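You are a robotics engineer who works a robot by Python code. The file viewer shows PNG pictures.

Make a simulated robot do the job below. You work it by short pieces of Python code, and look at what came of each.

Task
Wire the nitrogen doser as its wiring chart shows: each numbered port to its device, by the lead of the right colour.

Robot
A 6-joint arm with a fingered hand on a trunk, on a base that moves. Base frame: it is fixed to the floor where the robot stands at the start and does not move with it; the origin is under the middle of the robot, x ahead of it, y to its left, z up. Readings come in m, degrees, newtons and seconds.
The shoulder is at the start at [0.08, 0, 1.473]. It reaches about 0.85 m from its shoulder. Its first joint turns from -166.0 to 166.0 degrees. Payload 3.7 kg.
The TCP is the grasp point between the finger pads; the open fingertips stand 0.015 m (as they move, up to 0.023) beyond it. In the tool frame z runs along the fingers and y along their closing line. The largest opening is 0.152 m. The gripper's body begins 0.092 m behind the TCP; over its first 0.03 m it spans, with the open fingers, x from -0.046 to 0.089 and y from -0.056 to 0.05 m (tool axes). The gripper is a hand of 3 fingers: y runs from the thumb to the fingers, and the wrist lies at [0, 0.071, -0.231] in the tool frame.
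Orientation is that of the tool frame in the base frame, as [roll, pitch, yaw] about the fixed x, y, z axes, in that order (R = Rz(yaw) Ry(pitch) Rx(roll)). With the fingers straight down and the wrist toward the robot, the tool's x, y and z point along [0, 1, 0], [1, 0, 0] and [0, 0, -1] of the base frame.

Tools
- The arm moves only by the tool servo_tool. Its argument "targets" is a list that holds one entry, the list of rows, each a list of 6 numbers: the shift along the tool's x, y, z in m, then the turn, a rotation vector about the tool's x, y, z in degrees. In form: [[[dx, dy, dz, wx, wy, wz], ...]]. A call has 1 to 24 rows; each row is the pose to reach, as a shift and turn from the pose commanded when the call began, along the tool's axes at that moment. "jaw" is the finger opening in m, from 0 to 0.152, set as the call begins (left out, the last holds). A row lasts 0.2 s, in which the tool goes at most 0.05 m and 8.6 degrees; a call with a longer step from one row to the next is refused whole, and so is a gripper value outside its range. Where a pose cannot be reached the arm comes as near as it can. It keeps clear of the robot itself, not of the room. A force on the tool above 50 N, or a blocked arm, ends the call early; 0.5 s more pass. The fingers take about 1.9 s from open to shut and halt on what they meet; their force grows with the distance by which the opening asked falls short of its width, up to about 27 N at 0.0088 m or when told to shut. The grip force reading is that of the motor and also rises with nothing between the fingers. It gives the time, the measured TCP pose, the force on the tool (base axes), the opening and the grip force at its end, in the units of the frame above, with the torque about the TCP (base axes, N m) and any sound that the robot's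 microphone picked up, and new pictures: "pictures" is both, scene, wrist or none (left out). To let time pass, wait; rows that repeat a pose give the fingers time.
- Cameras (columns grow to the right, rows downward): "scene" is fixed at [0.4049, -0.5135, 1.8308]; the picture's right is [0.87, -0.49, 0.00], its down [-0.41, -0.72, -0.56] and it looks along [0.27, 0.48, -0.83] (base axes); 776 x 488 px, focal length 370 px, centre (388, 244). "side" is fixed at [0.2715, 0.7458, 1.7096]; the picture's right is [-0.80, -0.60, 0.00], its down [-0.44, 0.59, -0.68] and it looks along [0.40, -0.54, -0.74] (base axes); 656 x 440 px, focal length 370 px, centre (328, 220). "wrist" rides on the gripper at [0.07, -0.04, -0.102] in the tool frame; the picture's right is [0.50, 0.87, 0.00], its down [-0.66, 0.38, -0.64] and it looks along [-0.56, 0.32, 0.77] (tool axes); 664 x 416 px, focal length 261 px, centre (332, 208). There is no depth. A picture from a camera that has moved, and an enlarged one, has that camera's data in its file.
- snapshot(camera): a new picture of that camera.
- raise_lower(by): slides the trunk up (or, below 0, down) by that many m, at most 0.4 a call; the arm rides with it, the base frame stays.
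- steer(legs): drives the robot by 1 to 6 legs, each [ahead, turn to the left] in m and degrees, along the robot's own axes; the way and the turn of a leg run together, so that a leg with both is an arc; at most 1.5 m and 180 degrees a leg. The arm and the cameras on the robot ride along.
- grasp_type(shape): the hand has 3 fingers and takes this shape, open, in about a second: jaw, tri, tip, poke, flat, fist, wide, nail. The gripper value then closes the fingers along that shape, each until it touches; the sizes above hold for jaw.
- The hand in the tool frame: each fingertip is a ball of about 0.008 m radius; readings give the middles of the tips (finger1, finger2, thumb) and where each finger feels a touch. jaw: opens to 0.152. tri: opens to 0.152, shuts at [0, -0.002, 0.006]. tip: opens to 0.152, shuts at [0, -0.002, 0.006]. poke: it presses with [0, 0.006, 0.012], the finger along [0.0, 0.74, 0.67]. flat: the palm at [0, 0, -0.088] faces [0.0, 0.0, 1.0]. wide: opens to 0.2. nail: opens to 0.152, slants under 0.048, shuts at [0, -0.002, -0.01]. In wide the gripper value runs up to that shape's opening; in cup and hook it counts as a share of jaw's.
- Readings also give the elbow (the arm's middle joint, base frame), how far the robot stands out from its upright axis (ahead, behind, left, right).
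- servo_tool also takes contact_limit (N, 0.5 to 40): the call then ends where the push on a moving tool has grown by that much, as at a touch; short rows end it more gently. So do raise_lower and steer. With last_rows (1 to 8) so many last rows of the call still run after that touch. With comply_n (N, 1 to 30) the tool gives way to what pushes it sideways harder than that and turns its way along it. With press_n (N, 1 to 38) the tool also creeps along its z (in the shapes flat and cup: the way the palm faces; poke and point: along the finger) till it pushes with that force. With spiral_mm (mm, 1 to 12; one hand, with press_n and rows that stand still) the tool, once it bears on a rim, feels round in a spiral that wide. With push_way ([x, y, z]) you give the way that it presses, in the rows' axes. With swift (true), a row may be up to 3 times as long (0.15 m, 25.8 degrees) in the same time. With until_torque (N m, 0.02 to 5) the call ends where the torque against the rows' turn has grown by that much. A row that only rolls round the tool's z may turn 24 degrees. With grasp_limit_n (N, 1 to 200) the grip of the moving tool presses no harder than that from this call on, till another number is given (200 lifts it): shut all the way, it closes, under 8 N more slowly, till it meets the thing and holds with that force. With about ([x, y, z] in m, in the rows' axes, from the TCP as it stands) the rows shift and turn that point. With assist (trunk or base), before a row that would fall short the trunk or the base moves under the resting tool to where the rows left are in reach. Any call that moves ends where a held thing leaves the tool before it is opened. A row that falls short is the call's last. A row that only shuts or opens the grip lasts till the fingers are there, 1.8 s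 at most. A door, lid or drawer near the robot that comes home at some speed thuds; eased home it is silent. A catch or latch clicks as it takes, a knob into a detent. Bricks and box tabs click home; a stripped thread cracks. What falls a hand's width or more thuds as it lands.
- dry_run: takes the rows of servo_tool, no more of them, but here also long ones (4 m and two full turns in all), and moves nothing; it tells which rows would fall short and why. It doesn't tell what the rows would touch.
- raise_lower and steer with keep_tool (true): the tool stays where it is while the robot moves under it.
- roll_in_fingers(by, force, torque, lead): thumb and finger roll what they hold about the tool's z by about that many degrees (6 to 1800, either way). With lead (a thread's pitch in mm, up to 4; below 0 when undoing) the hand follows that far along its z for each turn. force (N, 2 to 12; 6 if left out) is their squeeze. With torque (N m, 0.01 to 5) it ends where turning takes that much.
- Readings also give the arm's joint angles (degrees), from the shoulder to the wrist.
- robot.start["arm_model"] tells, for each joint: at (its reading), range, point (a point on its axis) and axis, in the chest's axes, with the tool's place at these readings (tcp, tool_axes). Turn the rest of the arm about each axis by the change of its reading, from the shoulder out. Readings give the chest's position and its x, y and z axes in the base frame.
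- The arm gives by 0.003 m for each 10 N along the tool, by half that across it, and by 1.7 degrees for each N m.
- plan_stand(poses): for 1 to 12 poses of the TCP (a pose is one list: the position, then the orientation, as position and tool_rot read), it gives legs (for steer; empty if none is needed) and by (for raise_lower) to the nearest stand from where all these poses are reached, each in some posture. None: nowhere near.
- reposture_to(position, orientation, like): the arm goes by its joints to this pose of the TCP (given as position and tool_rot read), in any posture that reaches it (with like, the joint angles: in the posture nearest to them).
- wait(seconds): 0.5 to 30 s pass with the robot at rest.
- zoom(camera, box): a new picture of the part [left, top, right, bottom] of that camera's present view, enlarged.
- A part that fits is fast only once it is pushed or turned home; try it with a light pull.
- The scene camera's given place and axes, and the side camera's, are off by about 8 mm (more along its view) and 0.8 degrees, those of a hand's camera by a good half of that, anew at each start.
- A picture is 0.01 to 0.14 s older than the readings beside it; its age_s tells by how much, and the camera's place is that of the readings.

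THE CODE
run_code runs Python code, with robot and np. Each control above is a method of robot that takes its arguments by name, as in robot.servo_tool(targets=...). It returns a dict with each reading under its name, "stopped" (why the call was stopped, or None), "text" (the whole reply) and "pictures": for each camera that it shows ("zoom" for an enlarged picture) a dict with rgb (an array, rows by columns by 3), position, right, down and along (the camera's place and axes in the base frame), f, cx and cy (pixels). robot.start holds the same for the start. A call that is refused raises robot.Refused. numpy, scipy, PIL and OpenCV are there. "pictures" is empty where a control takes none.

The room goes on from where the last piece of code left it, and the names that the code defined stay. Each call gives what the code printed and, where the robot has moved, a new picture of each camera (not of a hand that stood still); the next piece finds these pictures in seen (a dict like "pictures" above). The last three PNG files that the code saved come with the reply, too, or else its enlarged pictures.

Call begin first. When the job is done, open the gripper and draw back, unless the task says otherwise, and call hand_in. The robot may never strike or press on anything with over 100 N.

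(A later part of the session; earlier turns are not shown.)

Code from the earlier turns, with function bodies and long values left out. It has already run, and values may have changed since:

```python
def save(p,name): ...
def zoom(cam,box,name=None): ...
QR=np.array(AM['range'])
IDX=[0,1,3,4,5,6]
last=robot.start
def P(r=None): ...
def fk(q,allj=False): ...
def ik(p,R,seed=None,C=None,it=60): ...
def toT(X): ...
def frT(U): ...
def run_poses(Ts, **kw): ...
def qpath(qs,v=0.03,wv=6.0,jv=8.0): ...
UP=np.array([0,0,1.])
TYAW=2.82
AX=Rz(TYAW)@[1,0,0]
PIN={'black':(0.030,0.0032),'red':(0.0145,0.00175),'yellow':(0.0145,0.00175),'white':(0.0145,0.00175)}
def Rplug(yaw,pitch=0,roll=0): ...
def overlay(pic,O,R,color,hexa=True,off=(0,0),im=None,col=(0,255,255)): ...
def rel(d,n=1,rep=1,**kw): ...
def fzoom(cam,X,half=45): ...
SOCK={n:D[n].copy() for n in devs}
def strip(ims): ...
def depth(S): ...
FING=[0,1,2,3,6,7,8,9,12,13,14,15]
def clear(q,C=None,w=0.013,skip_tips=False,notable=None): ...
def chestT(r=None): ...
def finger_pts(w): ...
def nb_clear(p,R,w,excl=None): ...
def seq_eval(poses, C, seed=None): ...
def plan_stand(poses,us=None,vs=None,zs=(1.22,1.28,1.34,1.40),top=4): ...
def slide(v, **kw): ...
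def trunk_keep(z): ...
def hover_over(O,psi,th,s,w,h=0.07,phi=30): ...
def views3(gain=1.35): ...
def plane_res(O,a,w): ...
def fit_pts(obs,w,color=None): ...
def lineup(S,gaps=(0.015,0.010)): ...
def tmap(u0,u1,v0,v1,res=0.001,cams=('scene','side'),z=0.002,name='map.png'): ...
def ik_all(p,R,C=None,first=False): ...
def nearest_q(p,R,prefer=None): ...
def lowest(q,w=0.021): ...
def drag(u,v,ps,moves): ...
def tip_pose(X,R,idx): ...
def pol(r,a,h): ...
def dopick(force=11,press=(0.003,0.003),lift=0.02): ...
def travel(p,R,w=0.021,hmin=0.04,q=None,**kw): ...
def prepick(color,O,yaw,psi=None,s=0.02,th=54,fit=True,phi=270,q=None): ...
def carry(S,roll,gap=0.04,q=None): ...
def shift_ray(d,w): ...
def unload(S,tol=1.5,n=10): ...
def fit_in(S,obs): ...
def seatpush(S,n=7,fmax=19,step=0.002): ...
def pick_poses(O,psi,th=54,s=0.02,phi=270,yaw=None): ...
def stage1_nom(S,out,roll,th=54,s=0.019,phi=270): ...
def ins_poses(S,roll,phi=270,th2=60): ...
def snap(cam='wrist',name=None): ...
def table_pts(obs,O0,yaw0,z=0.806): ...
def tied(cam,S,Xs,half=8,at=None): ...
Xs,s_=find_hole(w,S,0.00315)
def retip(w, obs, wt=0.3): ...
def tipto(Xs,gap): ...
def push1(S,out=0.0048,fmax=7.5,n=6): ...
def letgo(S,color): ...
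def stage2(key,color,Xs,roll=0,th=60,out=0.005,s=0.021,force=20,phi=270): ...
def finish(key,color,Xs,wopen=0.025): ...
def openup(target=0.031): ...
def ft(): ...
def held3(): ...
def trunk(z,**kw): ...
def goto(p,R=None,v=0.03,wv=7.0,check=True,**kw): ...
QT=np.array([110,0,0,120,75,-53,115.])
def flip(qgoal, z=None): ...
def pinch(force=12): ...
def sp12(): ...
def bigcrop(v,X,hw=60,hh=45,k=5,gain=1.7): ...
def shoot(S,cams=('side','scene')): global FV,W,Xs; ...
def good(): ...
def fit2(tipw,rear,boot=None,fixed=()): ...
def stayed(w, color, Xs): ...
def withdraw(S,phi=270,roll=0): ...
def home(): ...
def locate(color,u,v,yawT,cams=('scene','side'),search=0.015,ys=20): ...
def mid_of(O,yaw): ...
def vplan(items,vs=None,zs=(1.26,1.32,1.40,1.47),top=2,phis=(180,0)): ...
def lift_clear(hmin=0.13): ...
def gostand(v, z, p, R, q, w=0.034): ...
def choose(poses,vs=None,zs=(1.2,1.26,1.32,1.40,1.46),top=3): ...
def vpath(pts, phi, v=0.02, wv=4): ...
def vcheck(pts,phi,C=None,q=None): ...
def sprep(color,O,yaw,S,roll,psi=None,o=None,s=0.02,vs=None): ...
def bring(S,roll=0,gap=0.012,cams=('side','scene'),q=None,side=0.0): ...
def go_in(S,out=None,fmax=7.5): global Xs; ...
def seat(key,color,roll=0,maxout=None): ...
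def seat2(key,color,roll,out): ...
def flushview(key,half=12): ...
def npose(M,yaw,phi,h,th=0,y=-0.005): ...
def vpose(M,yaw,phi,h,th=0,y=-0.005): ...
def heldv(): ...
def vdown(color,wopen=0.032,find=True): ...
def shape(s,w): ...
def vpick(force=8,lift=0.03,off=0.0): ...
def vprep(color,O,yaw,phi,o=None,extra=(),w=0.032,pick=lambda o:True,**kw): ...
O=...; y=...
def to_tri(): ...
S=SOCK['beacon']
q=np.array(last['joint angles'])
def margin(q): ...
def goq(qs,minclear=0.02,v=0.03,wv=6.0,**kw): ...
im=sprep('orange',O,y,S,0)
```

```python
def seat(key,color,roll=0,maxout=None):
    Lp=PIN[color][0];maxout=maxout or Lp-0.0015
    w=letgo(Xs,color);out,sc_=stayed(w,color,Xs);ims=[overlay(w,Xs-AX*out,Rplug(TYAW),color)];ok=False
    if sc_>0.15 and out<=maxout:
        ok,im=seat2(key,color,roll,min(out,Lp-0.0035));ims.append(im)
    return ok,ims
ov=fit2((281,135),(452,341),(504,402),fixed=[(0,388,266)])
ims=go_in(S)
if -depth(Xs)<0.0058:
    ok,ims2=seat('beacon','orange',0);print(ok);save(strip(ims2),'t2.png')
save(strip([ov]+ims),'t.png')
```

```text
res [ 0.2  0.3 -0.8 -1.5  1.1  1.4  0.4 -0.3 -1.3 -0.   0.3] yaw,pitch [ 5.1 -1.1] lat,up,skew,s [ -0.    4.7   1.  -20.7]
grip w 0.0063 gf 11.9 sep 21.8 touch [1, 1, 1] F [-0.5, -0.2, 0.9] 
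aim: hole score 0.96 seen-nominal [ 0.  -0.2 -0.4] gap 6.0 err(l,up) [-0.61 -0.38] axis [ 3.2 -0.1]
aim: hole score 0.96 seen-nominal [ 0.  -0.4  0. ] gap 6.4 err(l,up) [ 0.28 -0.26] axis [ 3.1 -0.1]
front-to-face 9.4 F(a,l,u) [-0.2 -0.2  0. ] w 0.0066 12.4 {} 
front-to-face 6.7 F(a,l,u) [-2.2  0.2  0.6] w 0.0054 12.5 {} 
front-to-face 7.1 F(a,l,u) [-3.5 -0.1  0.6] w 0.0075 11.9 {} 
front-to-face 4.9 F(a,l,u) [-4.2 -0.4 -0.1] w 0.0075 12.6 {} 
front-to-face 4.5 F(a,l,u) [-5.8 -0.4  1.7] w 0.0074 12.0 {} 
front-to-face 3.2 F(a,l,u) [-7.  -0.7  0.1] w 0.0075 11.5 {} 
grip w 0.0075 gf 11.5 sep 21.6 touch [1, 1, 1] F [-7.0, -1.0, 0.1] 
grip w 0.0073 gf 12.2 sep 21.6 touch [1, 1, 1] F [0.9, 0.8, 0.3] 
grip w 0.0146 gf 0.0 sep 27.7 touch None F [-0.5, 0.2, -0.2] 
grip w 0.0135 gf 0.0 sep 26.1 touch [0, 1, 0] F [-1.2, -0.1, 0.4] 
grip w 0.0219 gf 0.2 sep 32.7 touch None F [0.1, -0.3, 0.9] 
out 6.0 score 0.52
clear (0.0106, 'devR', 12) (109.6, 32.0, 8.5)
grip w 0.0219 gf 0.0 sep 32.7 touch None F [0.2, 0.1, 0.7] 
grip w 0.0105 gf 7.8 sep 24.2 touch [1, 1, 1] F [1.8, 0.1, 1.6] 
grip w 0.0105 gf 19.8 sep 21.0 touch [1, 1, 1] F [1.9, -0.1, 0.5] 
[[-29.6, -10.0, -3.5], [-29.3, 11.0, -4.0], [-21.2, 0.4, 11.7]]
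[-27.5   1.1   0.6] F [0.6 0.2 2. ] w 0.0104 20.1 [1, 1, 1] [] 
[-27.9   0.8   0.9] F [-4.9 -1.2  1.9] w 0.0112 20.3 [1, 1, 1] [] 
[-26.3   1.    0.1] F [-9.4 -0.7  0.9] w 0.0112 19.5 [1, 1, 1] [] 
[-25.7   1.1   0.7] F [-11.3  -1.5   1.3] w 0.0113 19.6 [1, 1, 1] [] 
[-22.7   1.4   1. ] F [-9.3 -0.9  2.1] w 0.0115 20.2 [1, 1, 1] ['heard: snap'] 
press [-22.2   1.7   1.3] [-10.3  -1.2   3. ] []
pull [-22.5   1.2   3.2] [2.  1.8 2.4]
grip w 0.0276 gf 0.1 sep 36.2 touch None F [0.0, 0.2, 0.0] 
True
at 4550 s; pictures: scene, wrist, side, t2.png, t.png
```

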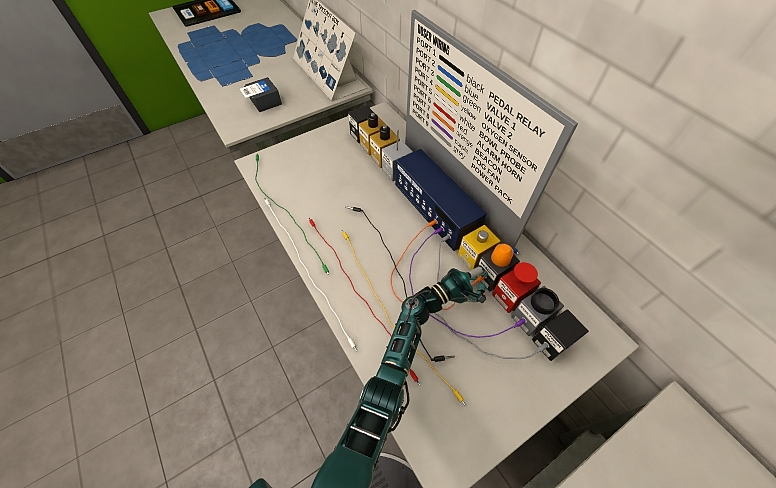

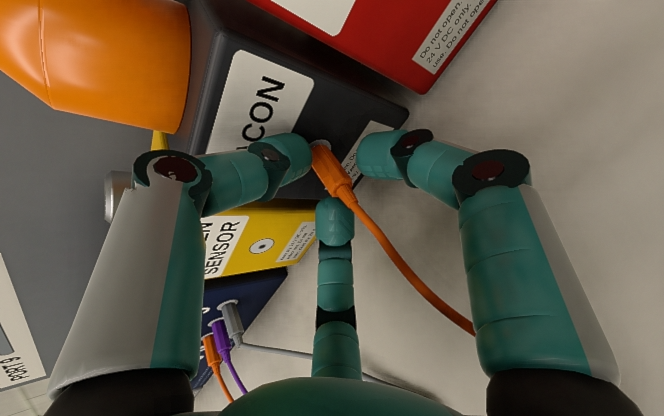

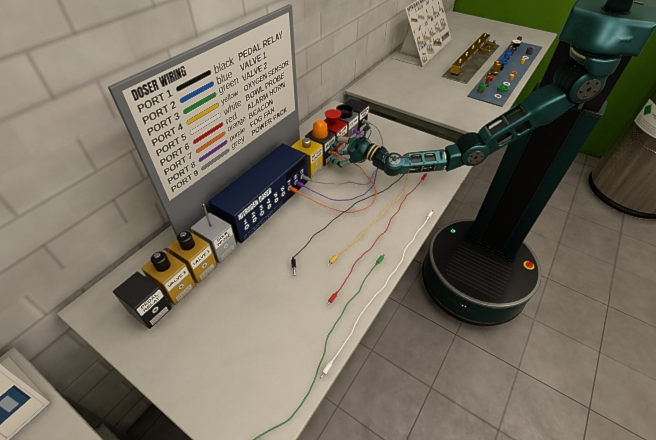

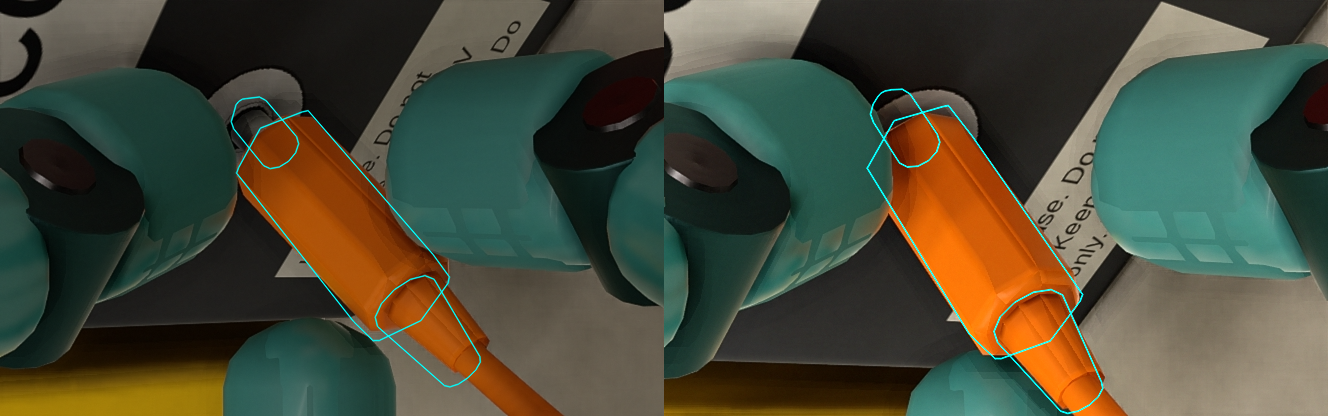

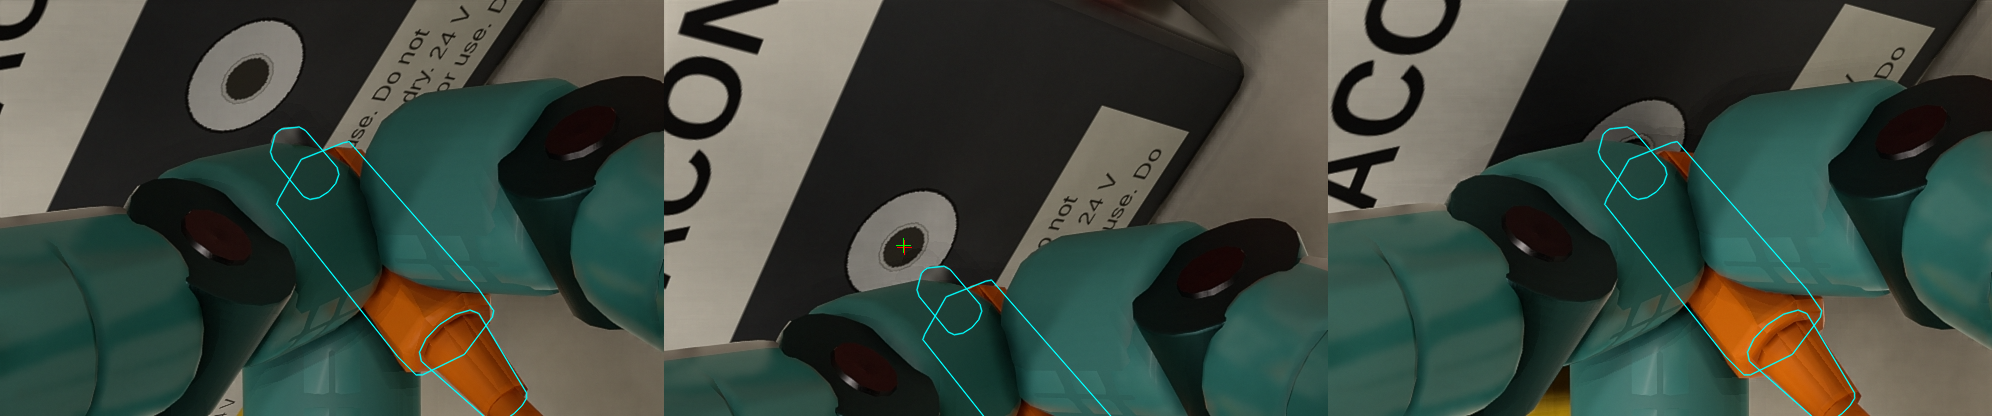

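```python
withdraw(Xs);rel(UP*0.07-AX*0.05,n=4)
QR2=np.array([100,5,0,110,-30,-70,-120.])
flip(QR2);print(toT(P()),last['chest position'])
save(flushview('beacon'),'t.png');tmap(-0.47,0.0,-0.62,0.45,0.0009)
```

```text
grip w 0.0276 gf 0.0 sep 36.2 touch None F [0.0, -0.8, 0.5] 
F [0.2, 0.3, 0.6] None
[-0.2412 -0.745   0.1428] [0.3013, -0.5967, 1.3998]
at 4562 s; pictures: scene, wrist, side, t.png, map.png
```

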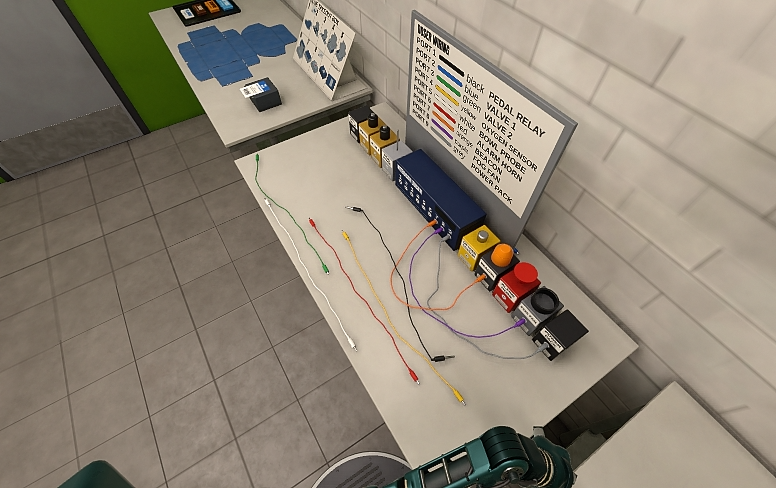

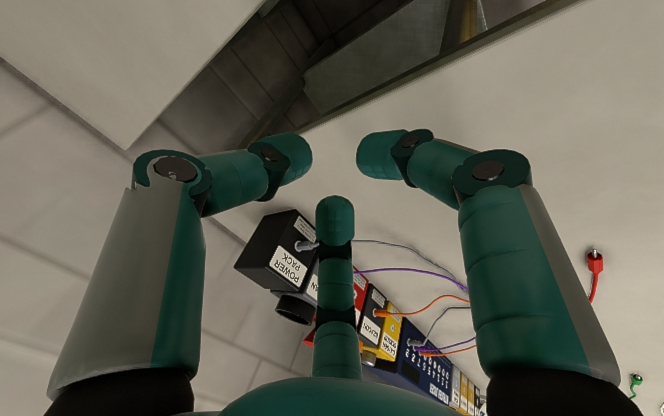

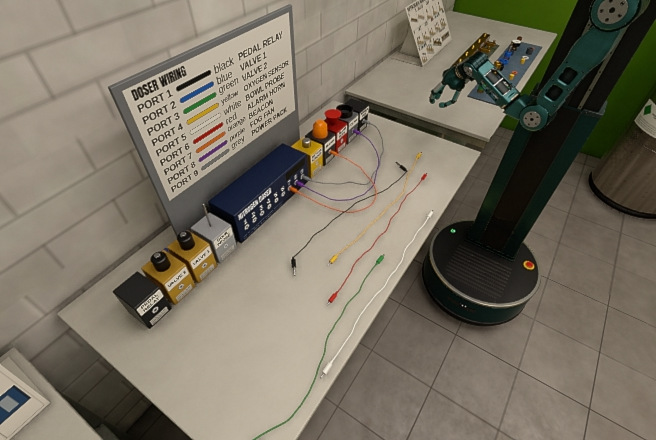

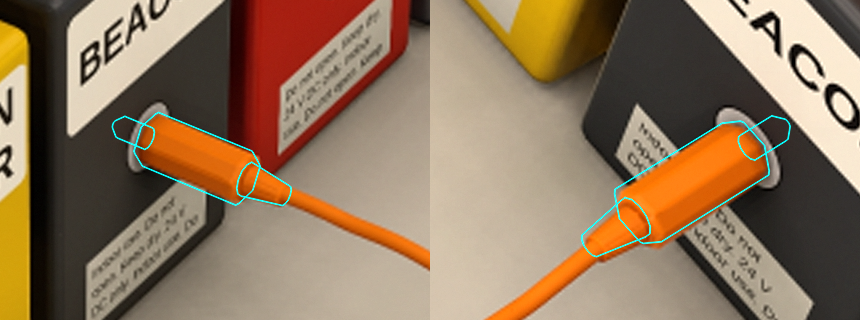

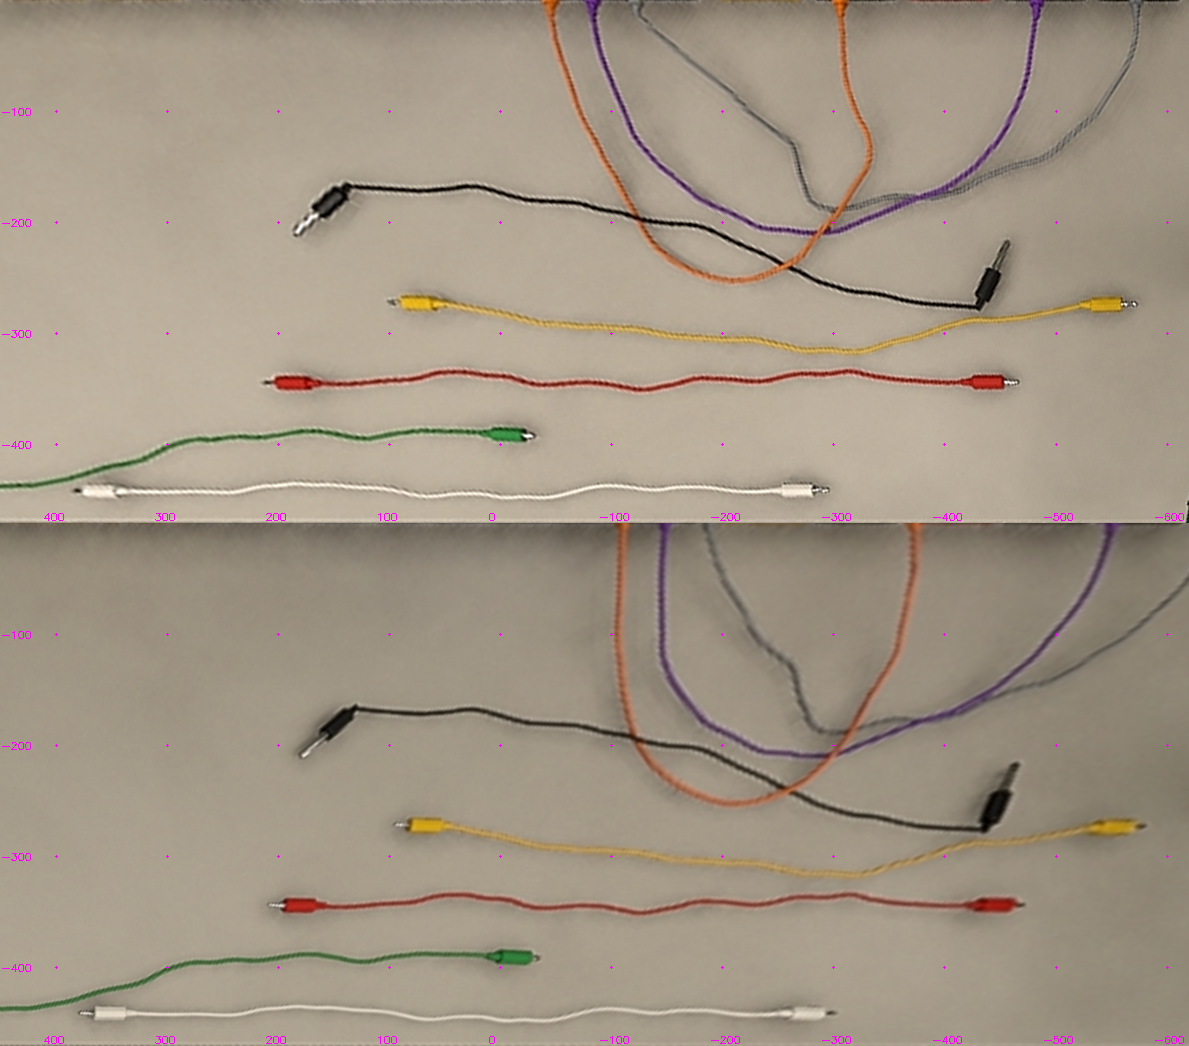

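```python
Ob,yb,im2=locate('black',-0.19,0.163,132)
im=vprep('black',Ob,yb,180,w=0.034,vs=[0.0,0.1,0.2,0.3],zs=(1.32,1.40));save(strip([im2,im]),'t.png')
print(vpick(lift=0.012),last['joint angles'])
```

```text
scene [0.7339 0.2896 0.806 ] 133.6 0.34
side [0.7328 0.2895 0.806 ] 134.7 0.39
black [-0.1929  0.1607  0.006 ] 134.7
(np.float64(27.9), np.float64(-0.668), 0.0, 1.4, 35, 0.1755) [ 87.  23.   0.  75.  26. -67. 137.]
base [-0.666  0.007 90.58 ] 
wrist fit [-0.9  0.4] 134.6 0.24
w 0.0189 gf 7.2 F [-0.5, 0.2, 2.0] touch [1, 1, 1] [[12.8, 7.5, -10.9], [-14.3, 8.0, -11.5], [-1.3, -18.8, -11.2]] h [7.5 8.  7.9]
w 0.0187 gf 5.3 F [0.1, 0.6, -0.3] touch [1, 1, 1] [[12.8, 7.2, -11.0], [-14.3, 8.0, -11.5], [-1.3, -18.8, -11.2]] h [17.7 18.2 17.9]
True [89.2, 24.1, 0.0, 59.2, 30.5, -54.8, 128.3]
at 4593 s; pictures: scene, wrist, side, t.png
```

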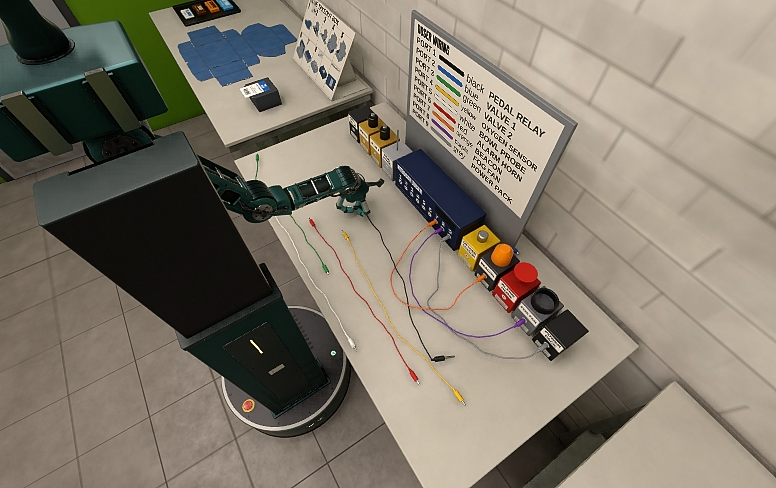

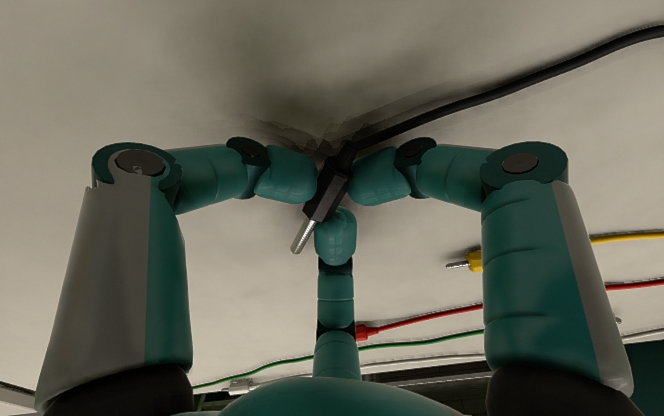

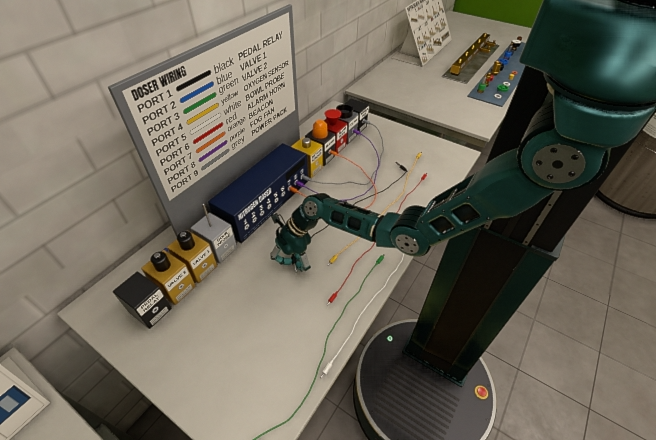

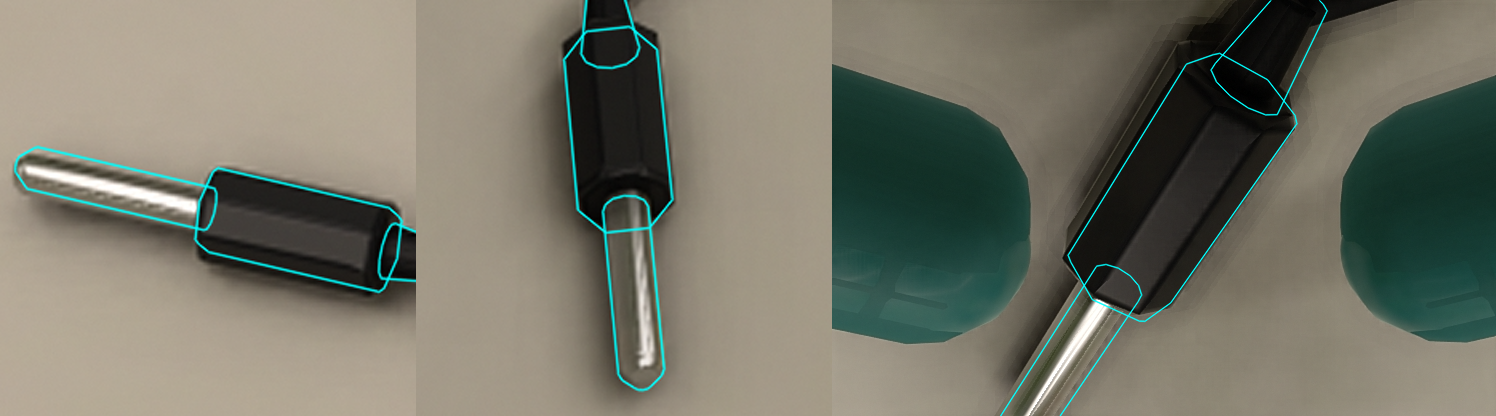

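```python
goto(*vpose(frT([-0.18,0.16,0]),115,180,0.02),v=0.01,wv=3);ft()
slide(0.17,contact_limit=4);ft();save(zoom('scene',[370,240,480,340])['rgb'],'v0.png')
if heldv() and not last['stopped']:
    slide(0.27,contact_limit=4);ft();save(zoom('scene',[350,210,490,330])['rgb'],'v1.png')
```

```text
w 0.0186 gf 5.4 F [0.1, 0.1, -0.1] touch [1, 1, 1] [[12.8, 7.2, -11.0], [-14.3, 8.0, -11.5], [-1.3, -18.8, -11.2]] h [20.7 21.1 20.7]
base [-0.671  0.164 90.38 ] 
w 0.0186 gf 5.9 F [1.2, 0.6, 0.2] touch [1, 1, 1] [[12.8, 7.2, -11.0], [-14.3, 8.0, -11.5], [-1.3, -18.8, -11.2]] h [23.6 24.1 23.8]
base [-0.665  0.271 87.88 ] 
w 0.0186 gf 5.7 F [-0.8, -0.1, 0.0] touch [1, 1, 1] [[13.0, 7.7, -10.4], [-14.3, 8.0, -11.5], [-1.3, -18.8, -11.2]] h [22.2 23.3 23. ]
at 4604 s; pictures: scene, wrist, side, v0.png, v1.png
```

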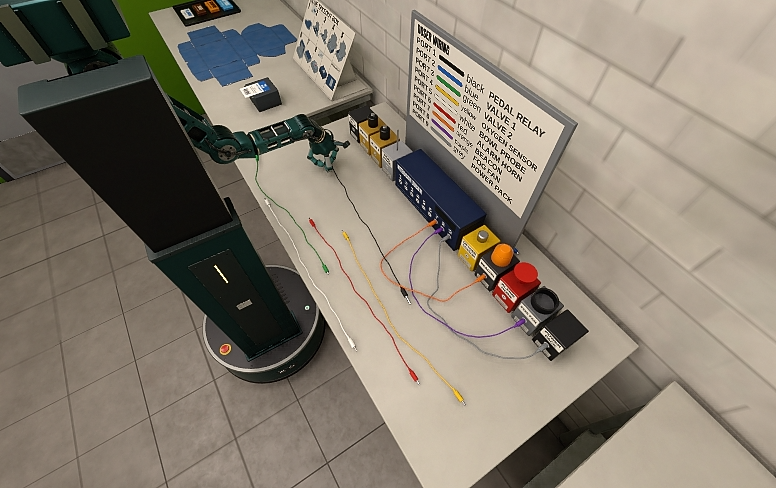

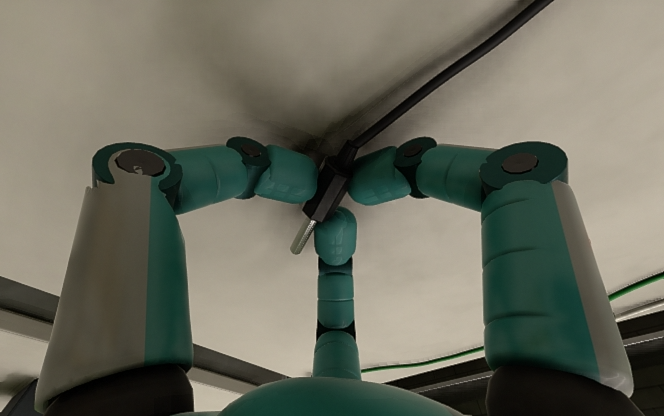

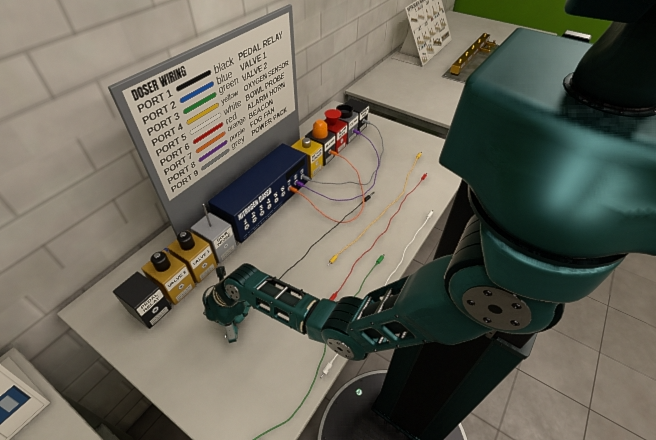

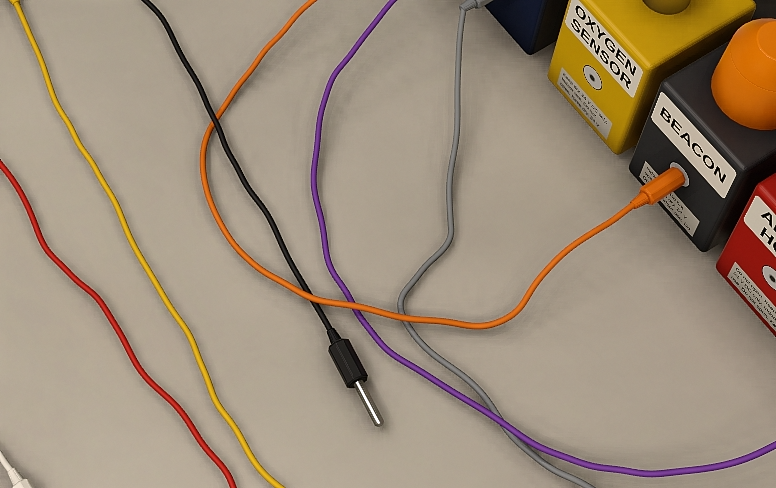

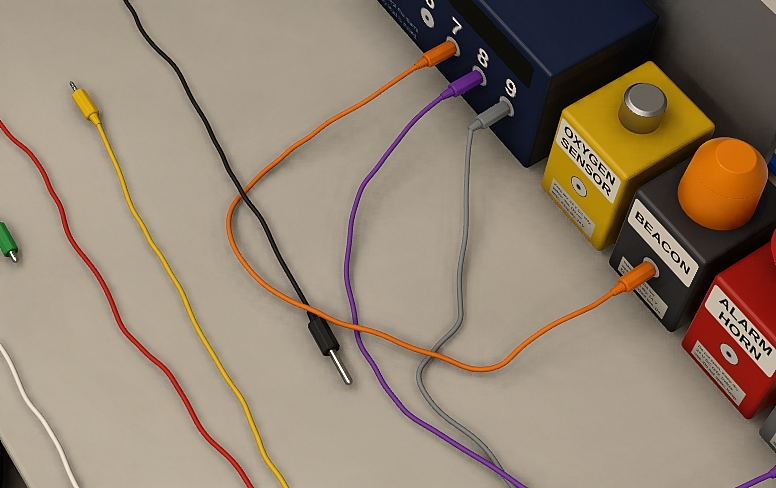

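```python
slide(0.35,contact_limit=3);ft();save(zoom('scene',[350,200,490,320])['rgb'],'v0.png')
if heldv() and not last['stopped']:
    slide(0.43,contact_limit=3);ft();save(zoom('scene',[340,190,490,320])['rgb'],'v1.png')
print(toT(P()))
```

```text
base [-0.665  0.345 89.98 ] 
w 0.0187 gf 5.2 F [0.0, 0.3, -0.6] touch [1, 1, 1] [[13.0, 7.7, -10.4], [-14.3, 8.0, -11.5], [-1.3, -18.8, -11.2]] h [22.4 23.5 23.2]
base [-0.664  0.433 90.18 ] 
w 0.0188 gf 4.7 F [0.5, -0.3, 0.0] touch [1, 1, 1] [[13.0, 7.7, -10.4], [-14.3, 8.0, -11.5], [-1.3, -18.8, -11.2]] h [23.1 24.2 23.9]
[-0.18    0.5805  0.0127]
at 4610 s; pictures: scene, wrist, side, v0.png, v1.png
```

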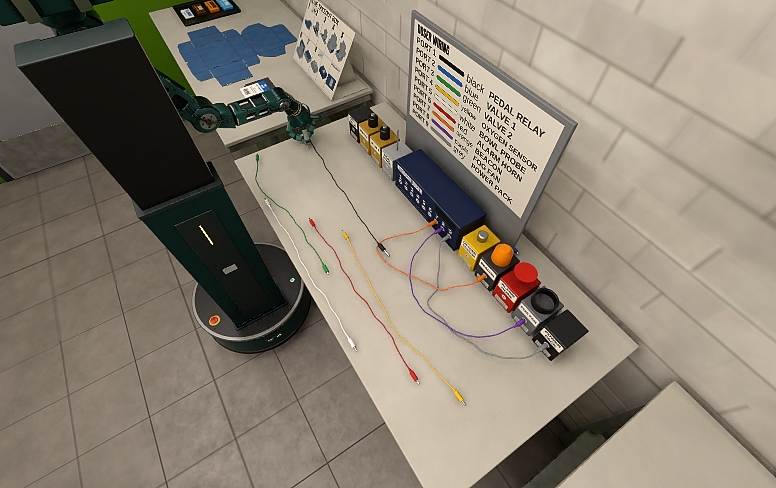

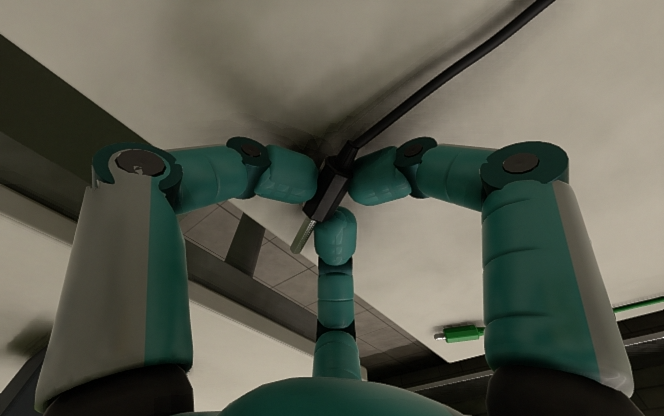

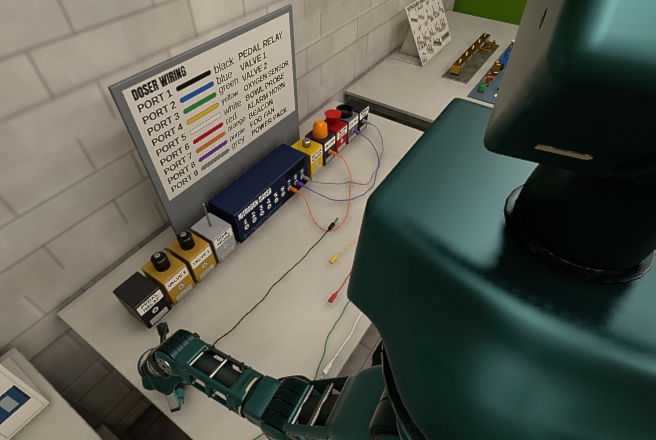

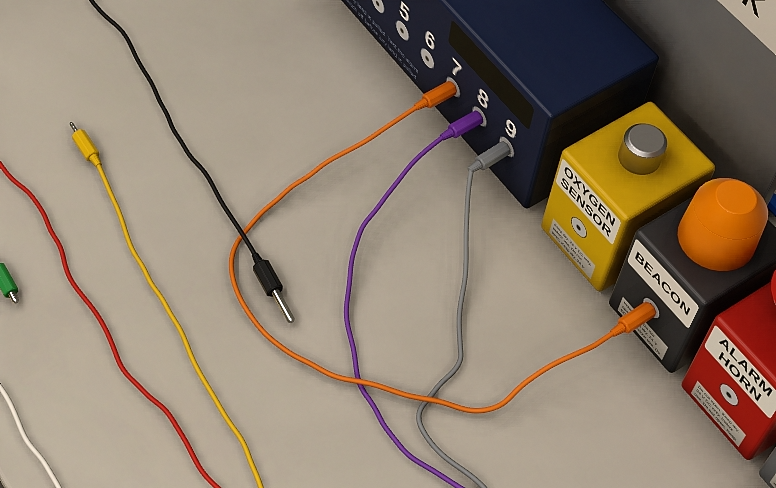

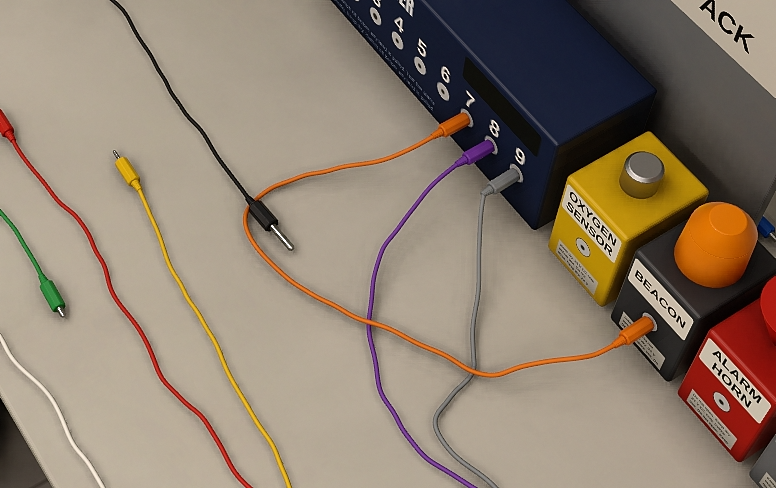

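```python
slide(0.52,contact_limit=3);trunk(1.47);ft()
pts=[(-0.25,0.68,0.20,115,0),(-0.33,0.68,0.27,115,0)];vcheck(pts,180)
pts2=[(-0.33,0.58,0.12,110,0),(-0.32,0.56,0.03,105,0)];vcheck(pts2,180)
```

```text
base [-0.664  0.519 89.98 ] 
w 0.0185 gf 5.6 F [0.6, -1.1, 0.4] touch [1, 1, 1] [[13.0, 7.7, -10.4], [-14.3, 8.0, -11.5], [-1.3, -18.8, -11.2]] h [90.8 91.9 91.5]
(-0.25, 0.68, 0.2) [82, 11, 0, 105, 11, -77, 164] err 0.0000 margin 8 (0.21, 'tableL')
(-0.33, 0.68, 0.27) [80, 4, 0, 131, 9, -95, 169] err 0.0000 margin 3 (0.28, 'tableL')
(-0.33, 0.58, 0.12) [100, -5, 0, 106, 21, -66, 147] err 0.0000 margin 25 (0.1534, 'tableL')
(-0.32, 0.56, 0.03) [102, -2, 0, 82, 24, -47, 141] err 0.0000 margin 31 (0.1016, 'tableL')
at 4615 s; pictures: scene, wrist, side
```

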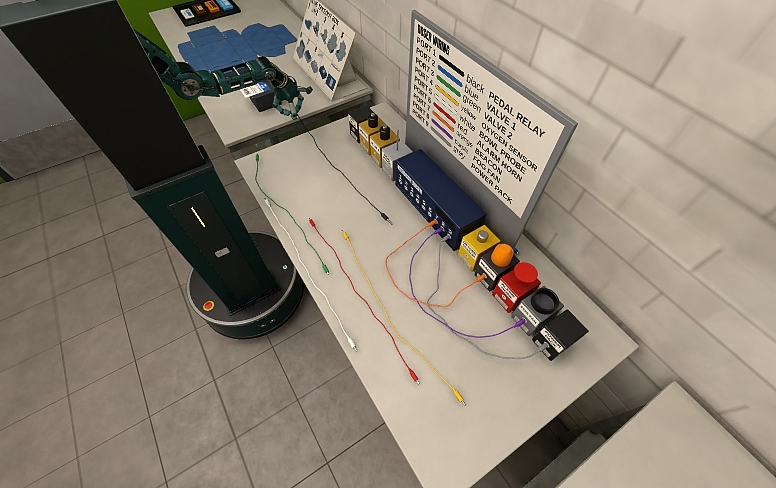

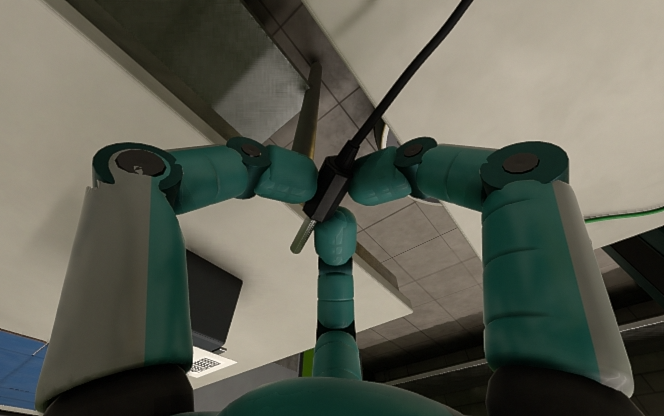

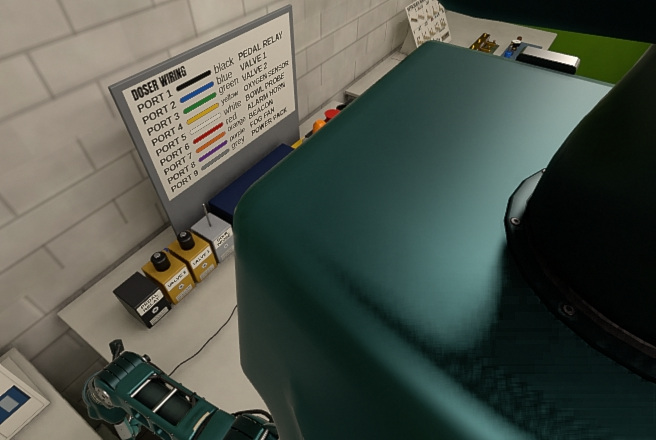

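```python
pts=[(-0.27,0.69,0.17,122,0),(-0.35,0.68,0.22,125,0),(-0.34,0.58,0.12,115,0),(-0.32,0.56,0.03,105,0)]
if vpath(pts,180,v=0.015): Ob,yb,im=vdown('black',wopen=0.035)
Or,yr,im2=locate('red',-0.345,0.2,90,cams=('scene',));Or2,yr2,im3=locate('red',-0.343,-0.452,-90,cams=('scene',))
tmap(-0.47,0.0,-0.1,0.66,0.0009,cams=('scene',))
```

```text
(-0.27, 0.69, 0.17) F [-0.3, 0.7, -2.1] gf 5.5 [82, 7, 0, 103, 16, -72, 156]
(-0.35, 0.68, 0.22) F [-0.1, -0.6, 0.4] gf 5.5 [82, -3, 0, 126, 17, -87, 158]
(-0.34, 0.58, 0.12) F [-0.8, -0.7, 0.6] gf 5.4 [102, -6, 0, 107, 24, -68, 141]
(-0.32, 0.56, 0.03) F [-0.5, -0.7, 0.6] gf 5.4 [102, -2, 0, 83, 24, -47, 142]
down [12.7 11.9 10.9] True
grip w 0.0349 gf 0.1 sep 46.8 touch None F [0.3, -0.3, -0.3] 
black [-0.3236  0.5888  0.0065] 50.8 0.19
scene [0.5791 0.3173 0.806 ] 92.4 0.4
red [-0.3451  0.196   0.006 ] 92.4
scene [ 0.6118 -0.3319  0.806 ] -87.5 0.37
red [-0.3444 -0.454   0.006 ] -87.5
at 4632 s; pictures: scene, wrist, side, map.png
```

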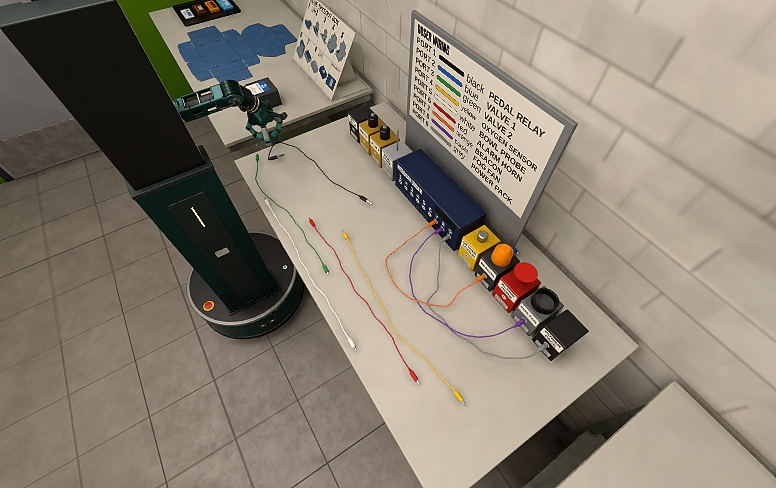

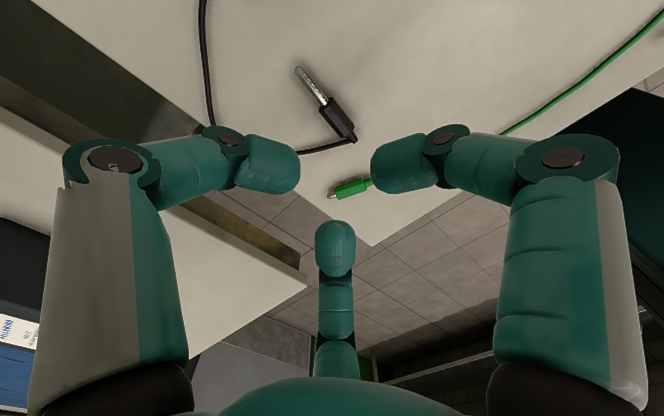

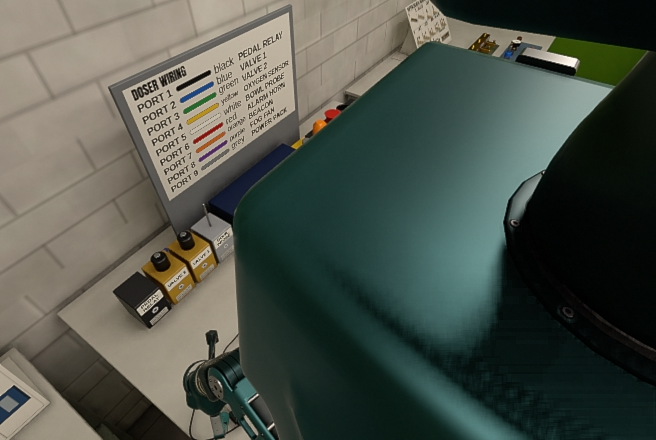

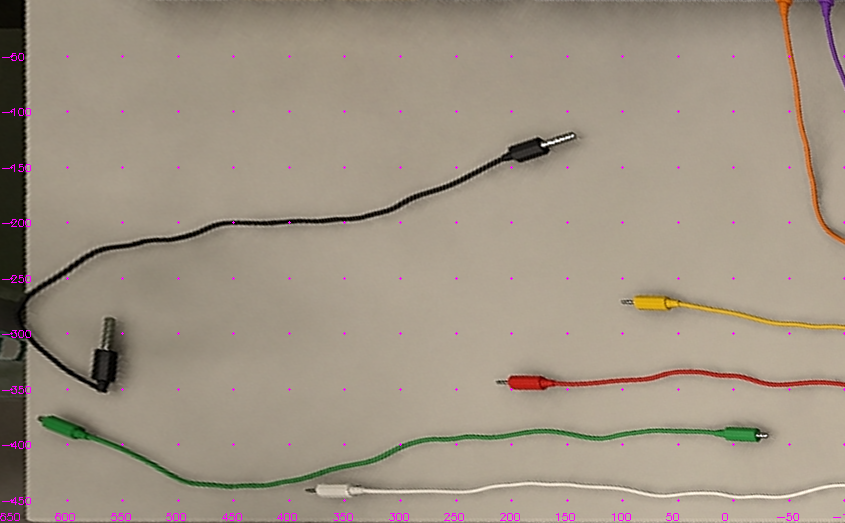

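```python
S=SOCK[6]
im=vprep('red',Or,yr,180,pick=lambda o:o[7][0][6]<0,vs=[-0.2,-0.1,0.0],zs=(1.40,1.46));save(im,'t.png')
print(vpick(),last['joint angles'])
pts=[(-0.33,0.15,0.14,80,0),(-0.22,0.05,0.22,45,15),(-0.20,0.01,0.15,20,15)];vcheck(pts,180)
```

```text
(np.float64(28.1), np.float64(-0.664), -0.1, 1.4, 32, 0.1755) [  50.    3.    0.  103.  -25.  -75. -140.]
base [-0.667 -0.101 89.58 ] 
wrist fit [-0.3 -0.1] 92.0 0.51
w 0.0172 gf 5.9 F [0.5, 0.6, 1.7] touch [1, 1, 1] [[11.8, 7.4, -11.6], [-13.5, 7.4, -11.1], [-0.1, -16.5, -11.0]] h [9.4 8.9 8.8]
w 0.0167 gf 6.3 F [-0.1, 0.7, -0.5] touch [1, 1, 1] [[11.8, 7.4, -11.6], [-13.5, 7.4, -11.1], [-0.1, -16.5, -11.0]] h [38.6 38.  37.9]
True [50.2, 3.6, 0.0, 92.7, -27.1, -66.4, -135.4]
(-0.33, 0.15, 0.14) [55, 6, 0, 112, -27, -88, -142] err 0.0000 margin 27 (0.214, 'table')
(-0.22, 0.05, 0.22) [77, 18, 0, 112, -26, -96, -127] err 0.0000 margin 19 (0.2046, 'doser')
(-0.2, 0.01, 0.15) [78, 19, 0, 95, -37, -92, -102] err 0.0000 margin 23 (0.1677, 'doser')
at 4657 s; pictures: scene, wrist, side, t.png
```

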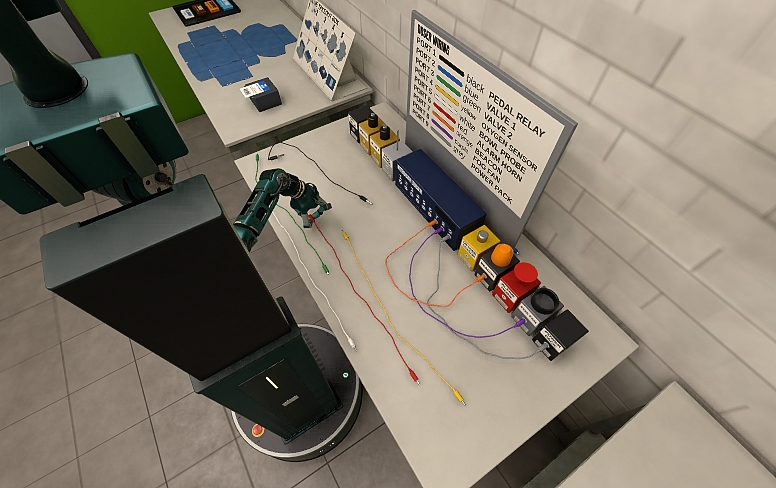

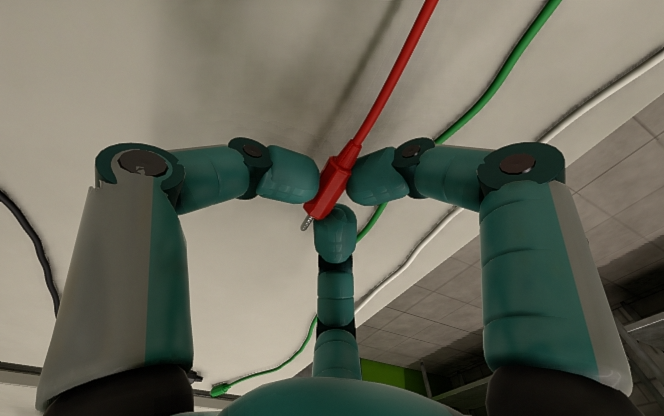

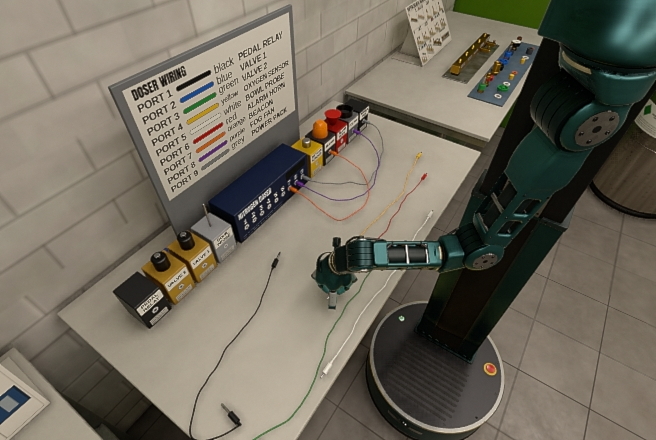

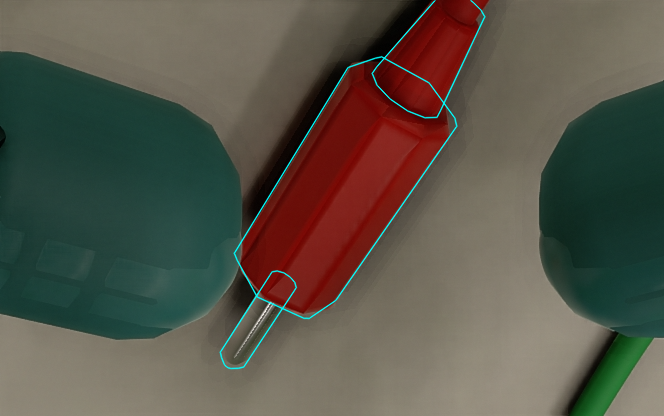

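```python
def vok(pts,phi):
    q=np.array(last['joint angles']);C=chestT()
    for u_,v_,h_,y_,t_ in pts:
        q,e=ik(*vpose(frT([u_,v_,0]),y_+TYAW,phi,h_,t_),q,C);c=clear(q,C,0.03,skip_tips=True,notable=FING)
        if e>2e-4 or margin(q)<4 or c[0]<0.012: print('BAD',(u_,v_,h_),q.round(),round(e,4),round(margin(q)),c);return False
    return True
def vgo(pts,phi,v=0.018): return vok(pts,phi) and vpath(pts,phi,v=v)
ok=vgo([(-0.33,0.15,0.14,80,0),(-0.22,0.07,0.22,45,15),(-0.21,0.02,0.18,20,15)],180)
if ok: trunk(1.30);ok=vgo([(-0.20,0.015,0.05,10,12),(-0.09,0.01,0.025,5,15)],180,v=0.012)
if ok: O,y,im=vdown('red');save(im,'t.png')
```

```text
(-0.33, 0.15, 0.14) F [0.8, -0.3, -0.6] gf 5.4 [55, 6, 0, 113, -27, -88, -141]
(-0.22, 0.07, 0.22) F [-0.3, 0.5, 0.0] gf 5.9 [73, 20, 0, 111, -28, -97, -125]
(-0.21, 0.02, 0.18) F [-0.4, 0.8, 0.5] gf 5.2 [76, 18, 0, 102, -38, -98, -104]
(-0.2, 0.015, 0.05) F [-0.7, -0.6, 0.7] gf 5.0 [76, 23, 0, 89, -42, -100, -93]
(-0.09, 0.01, 0.025) F [0.1, 0.6, -0.5] gf 5.6 [79, 44, 0, 46, -42, -82, -75]
down [10.  16.8 13.3] True
grip w 0.0318 gf 0.1 sep 42.3 touch None F [-1.0, 0.1, 0.2] 
red [-0.0779  0.0115  0.006 ] 9.9 0.47
at 4676 s; pictures: scene, wrist, side, t.png
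```

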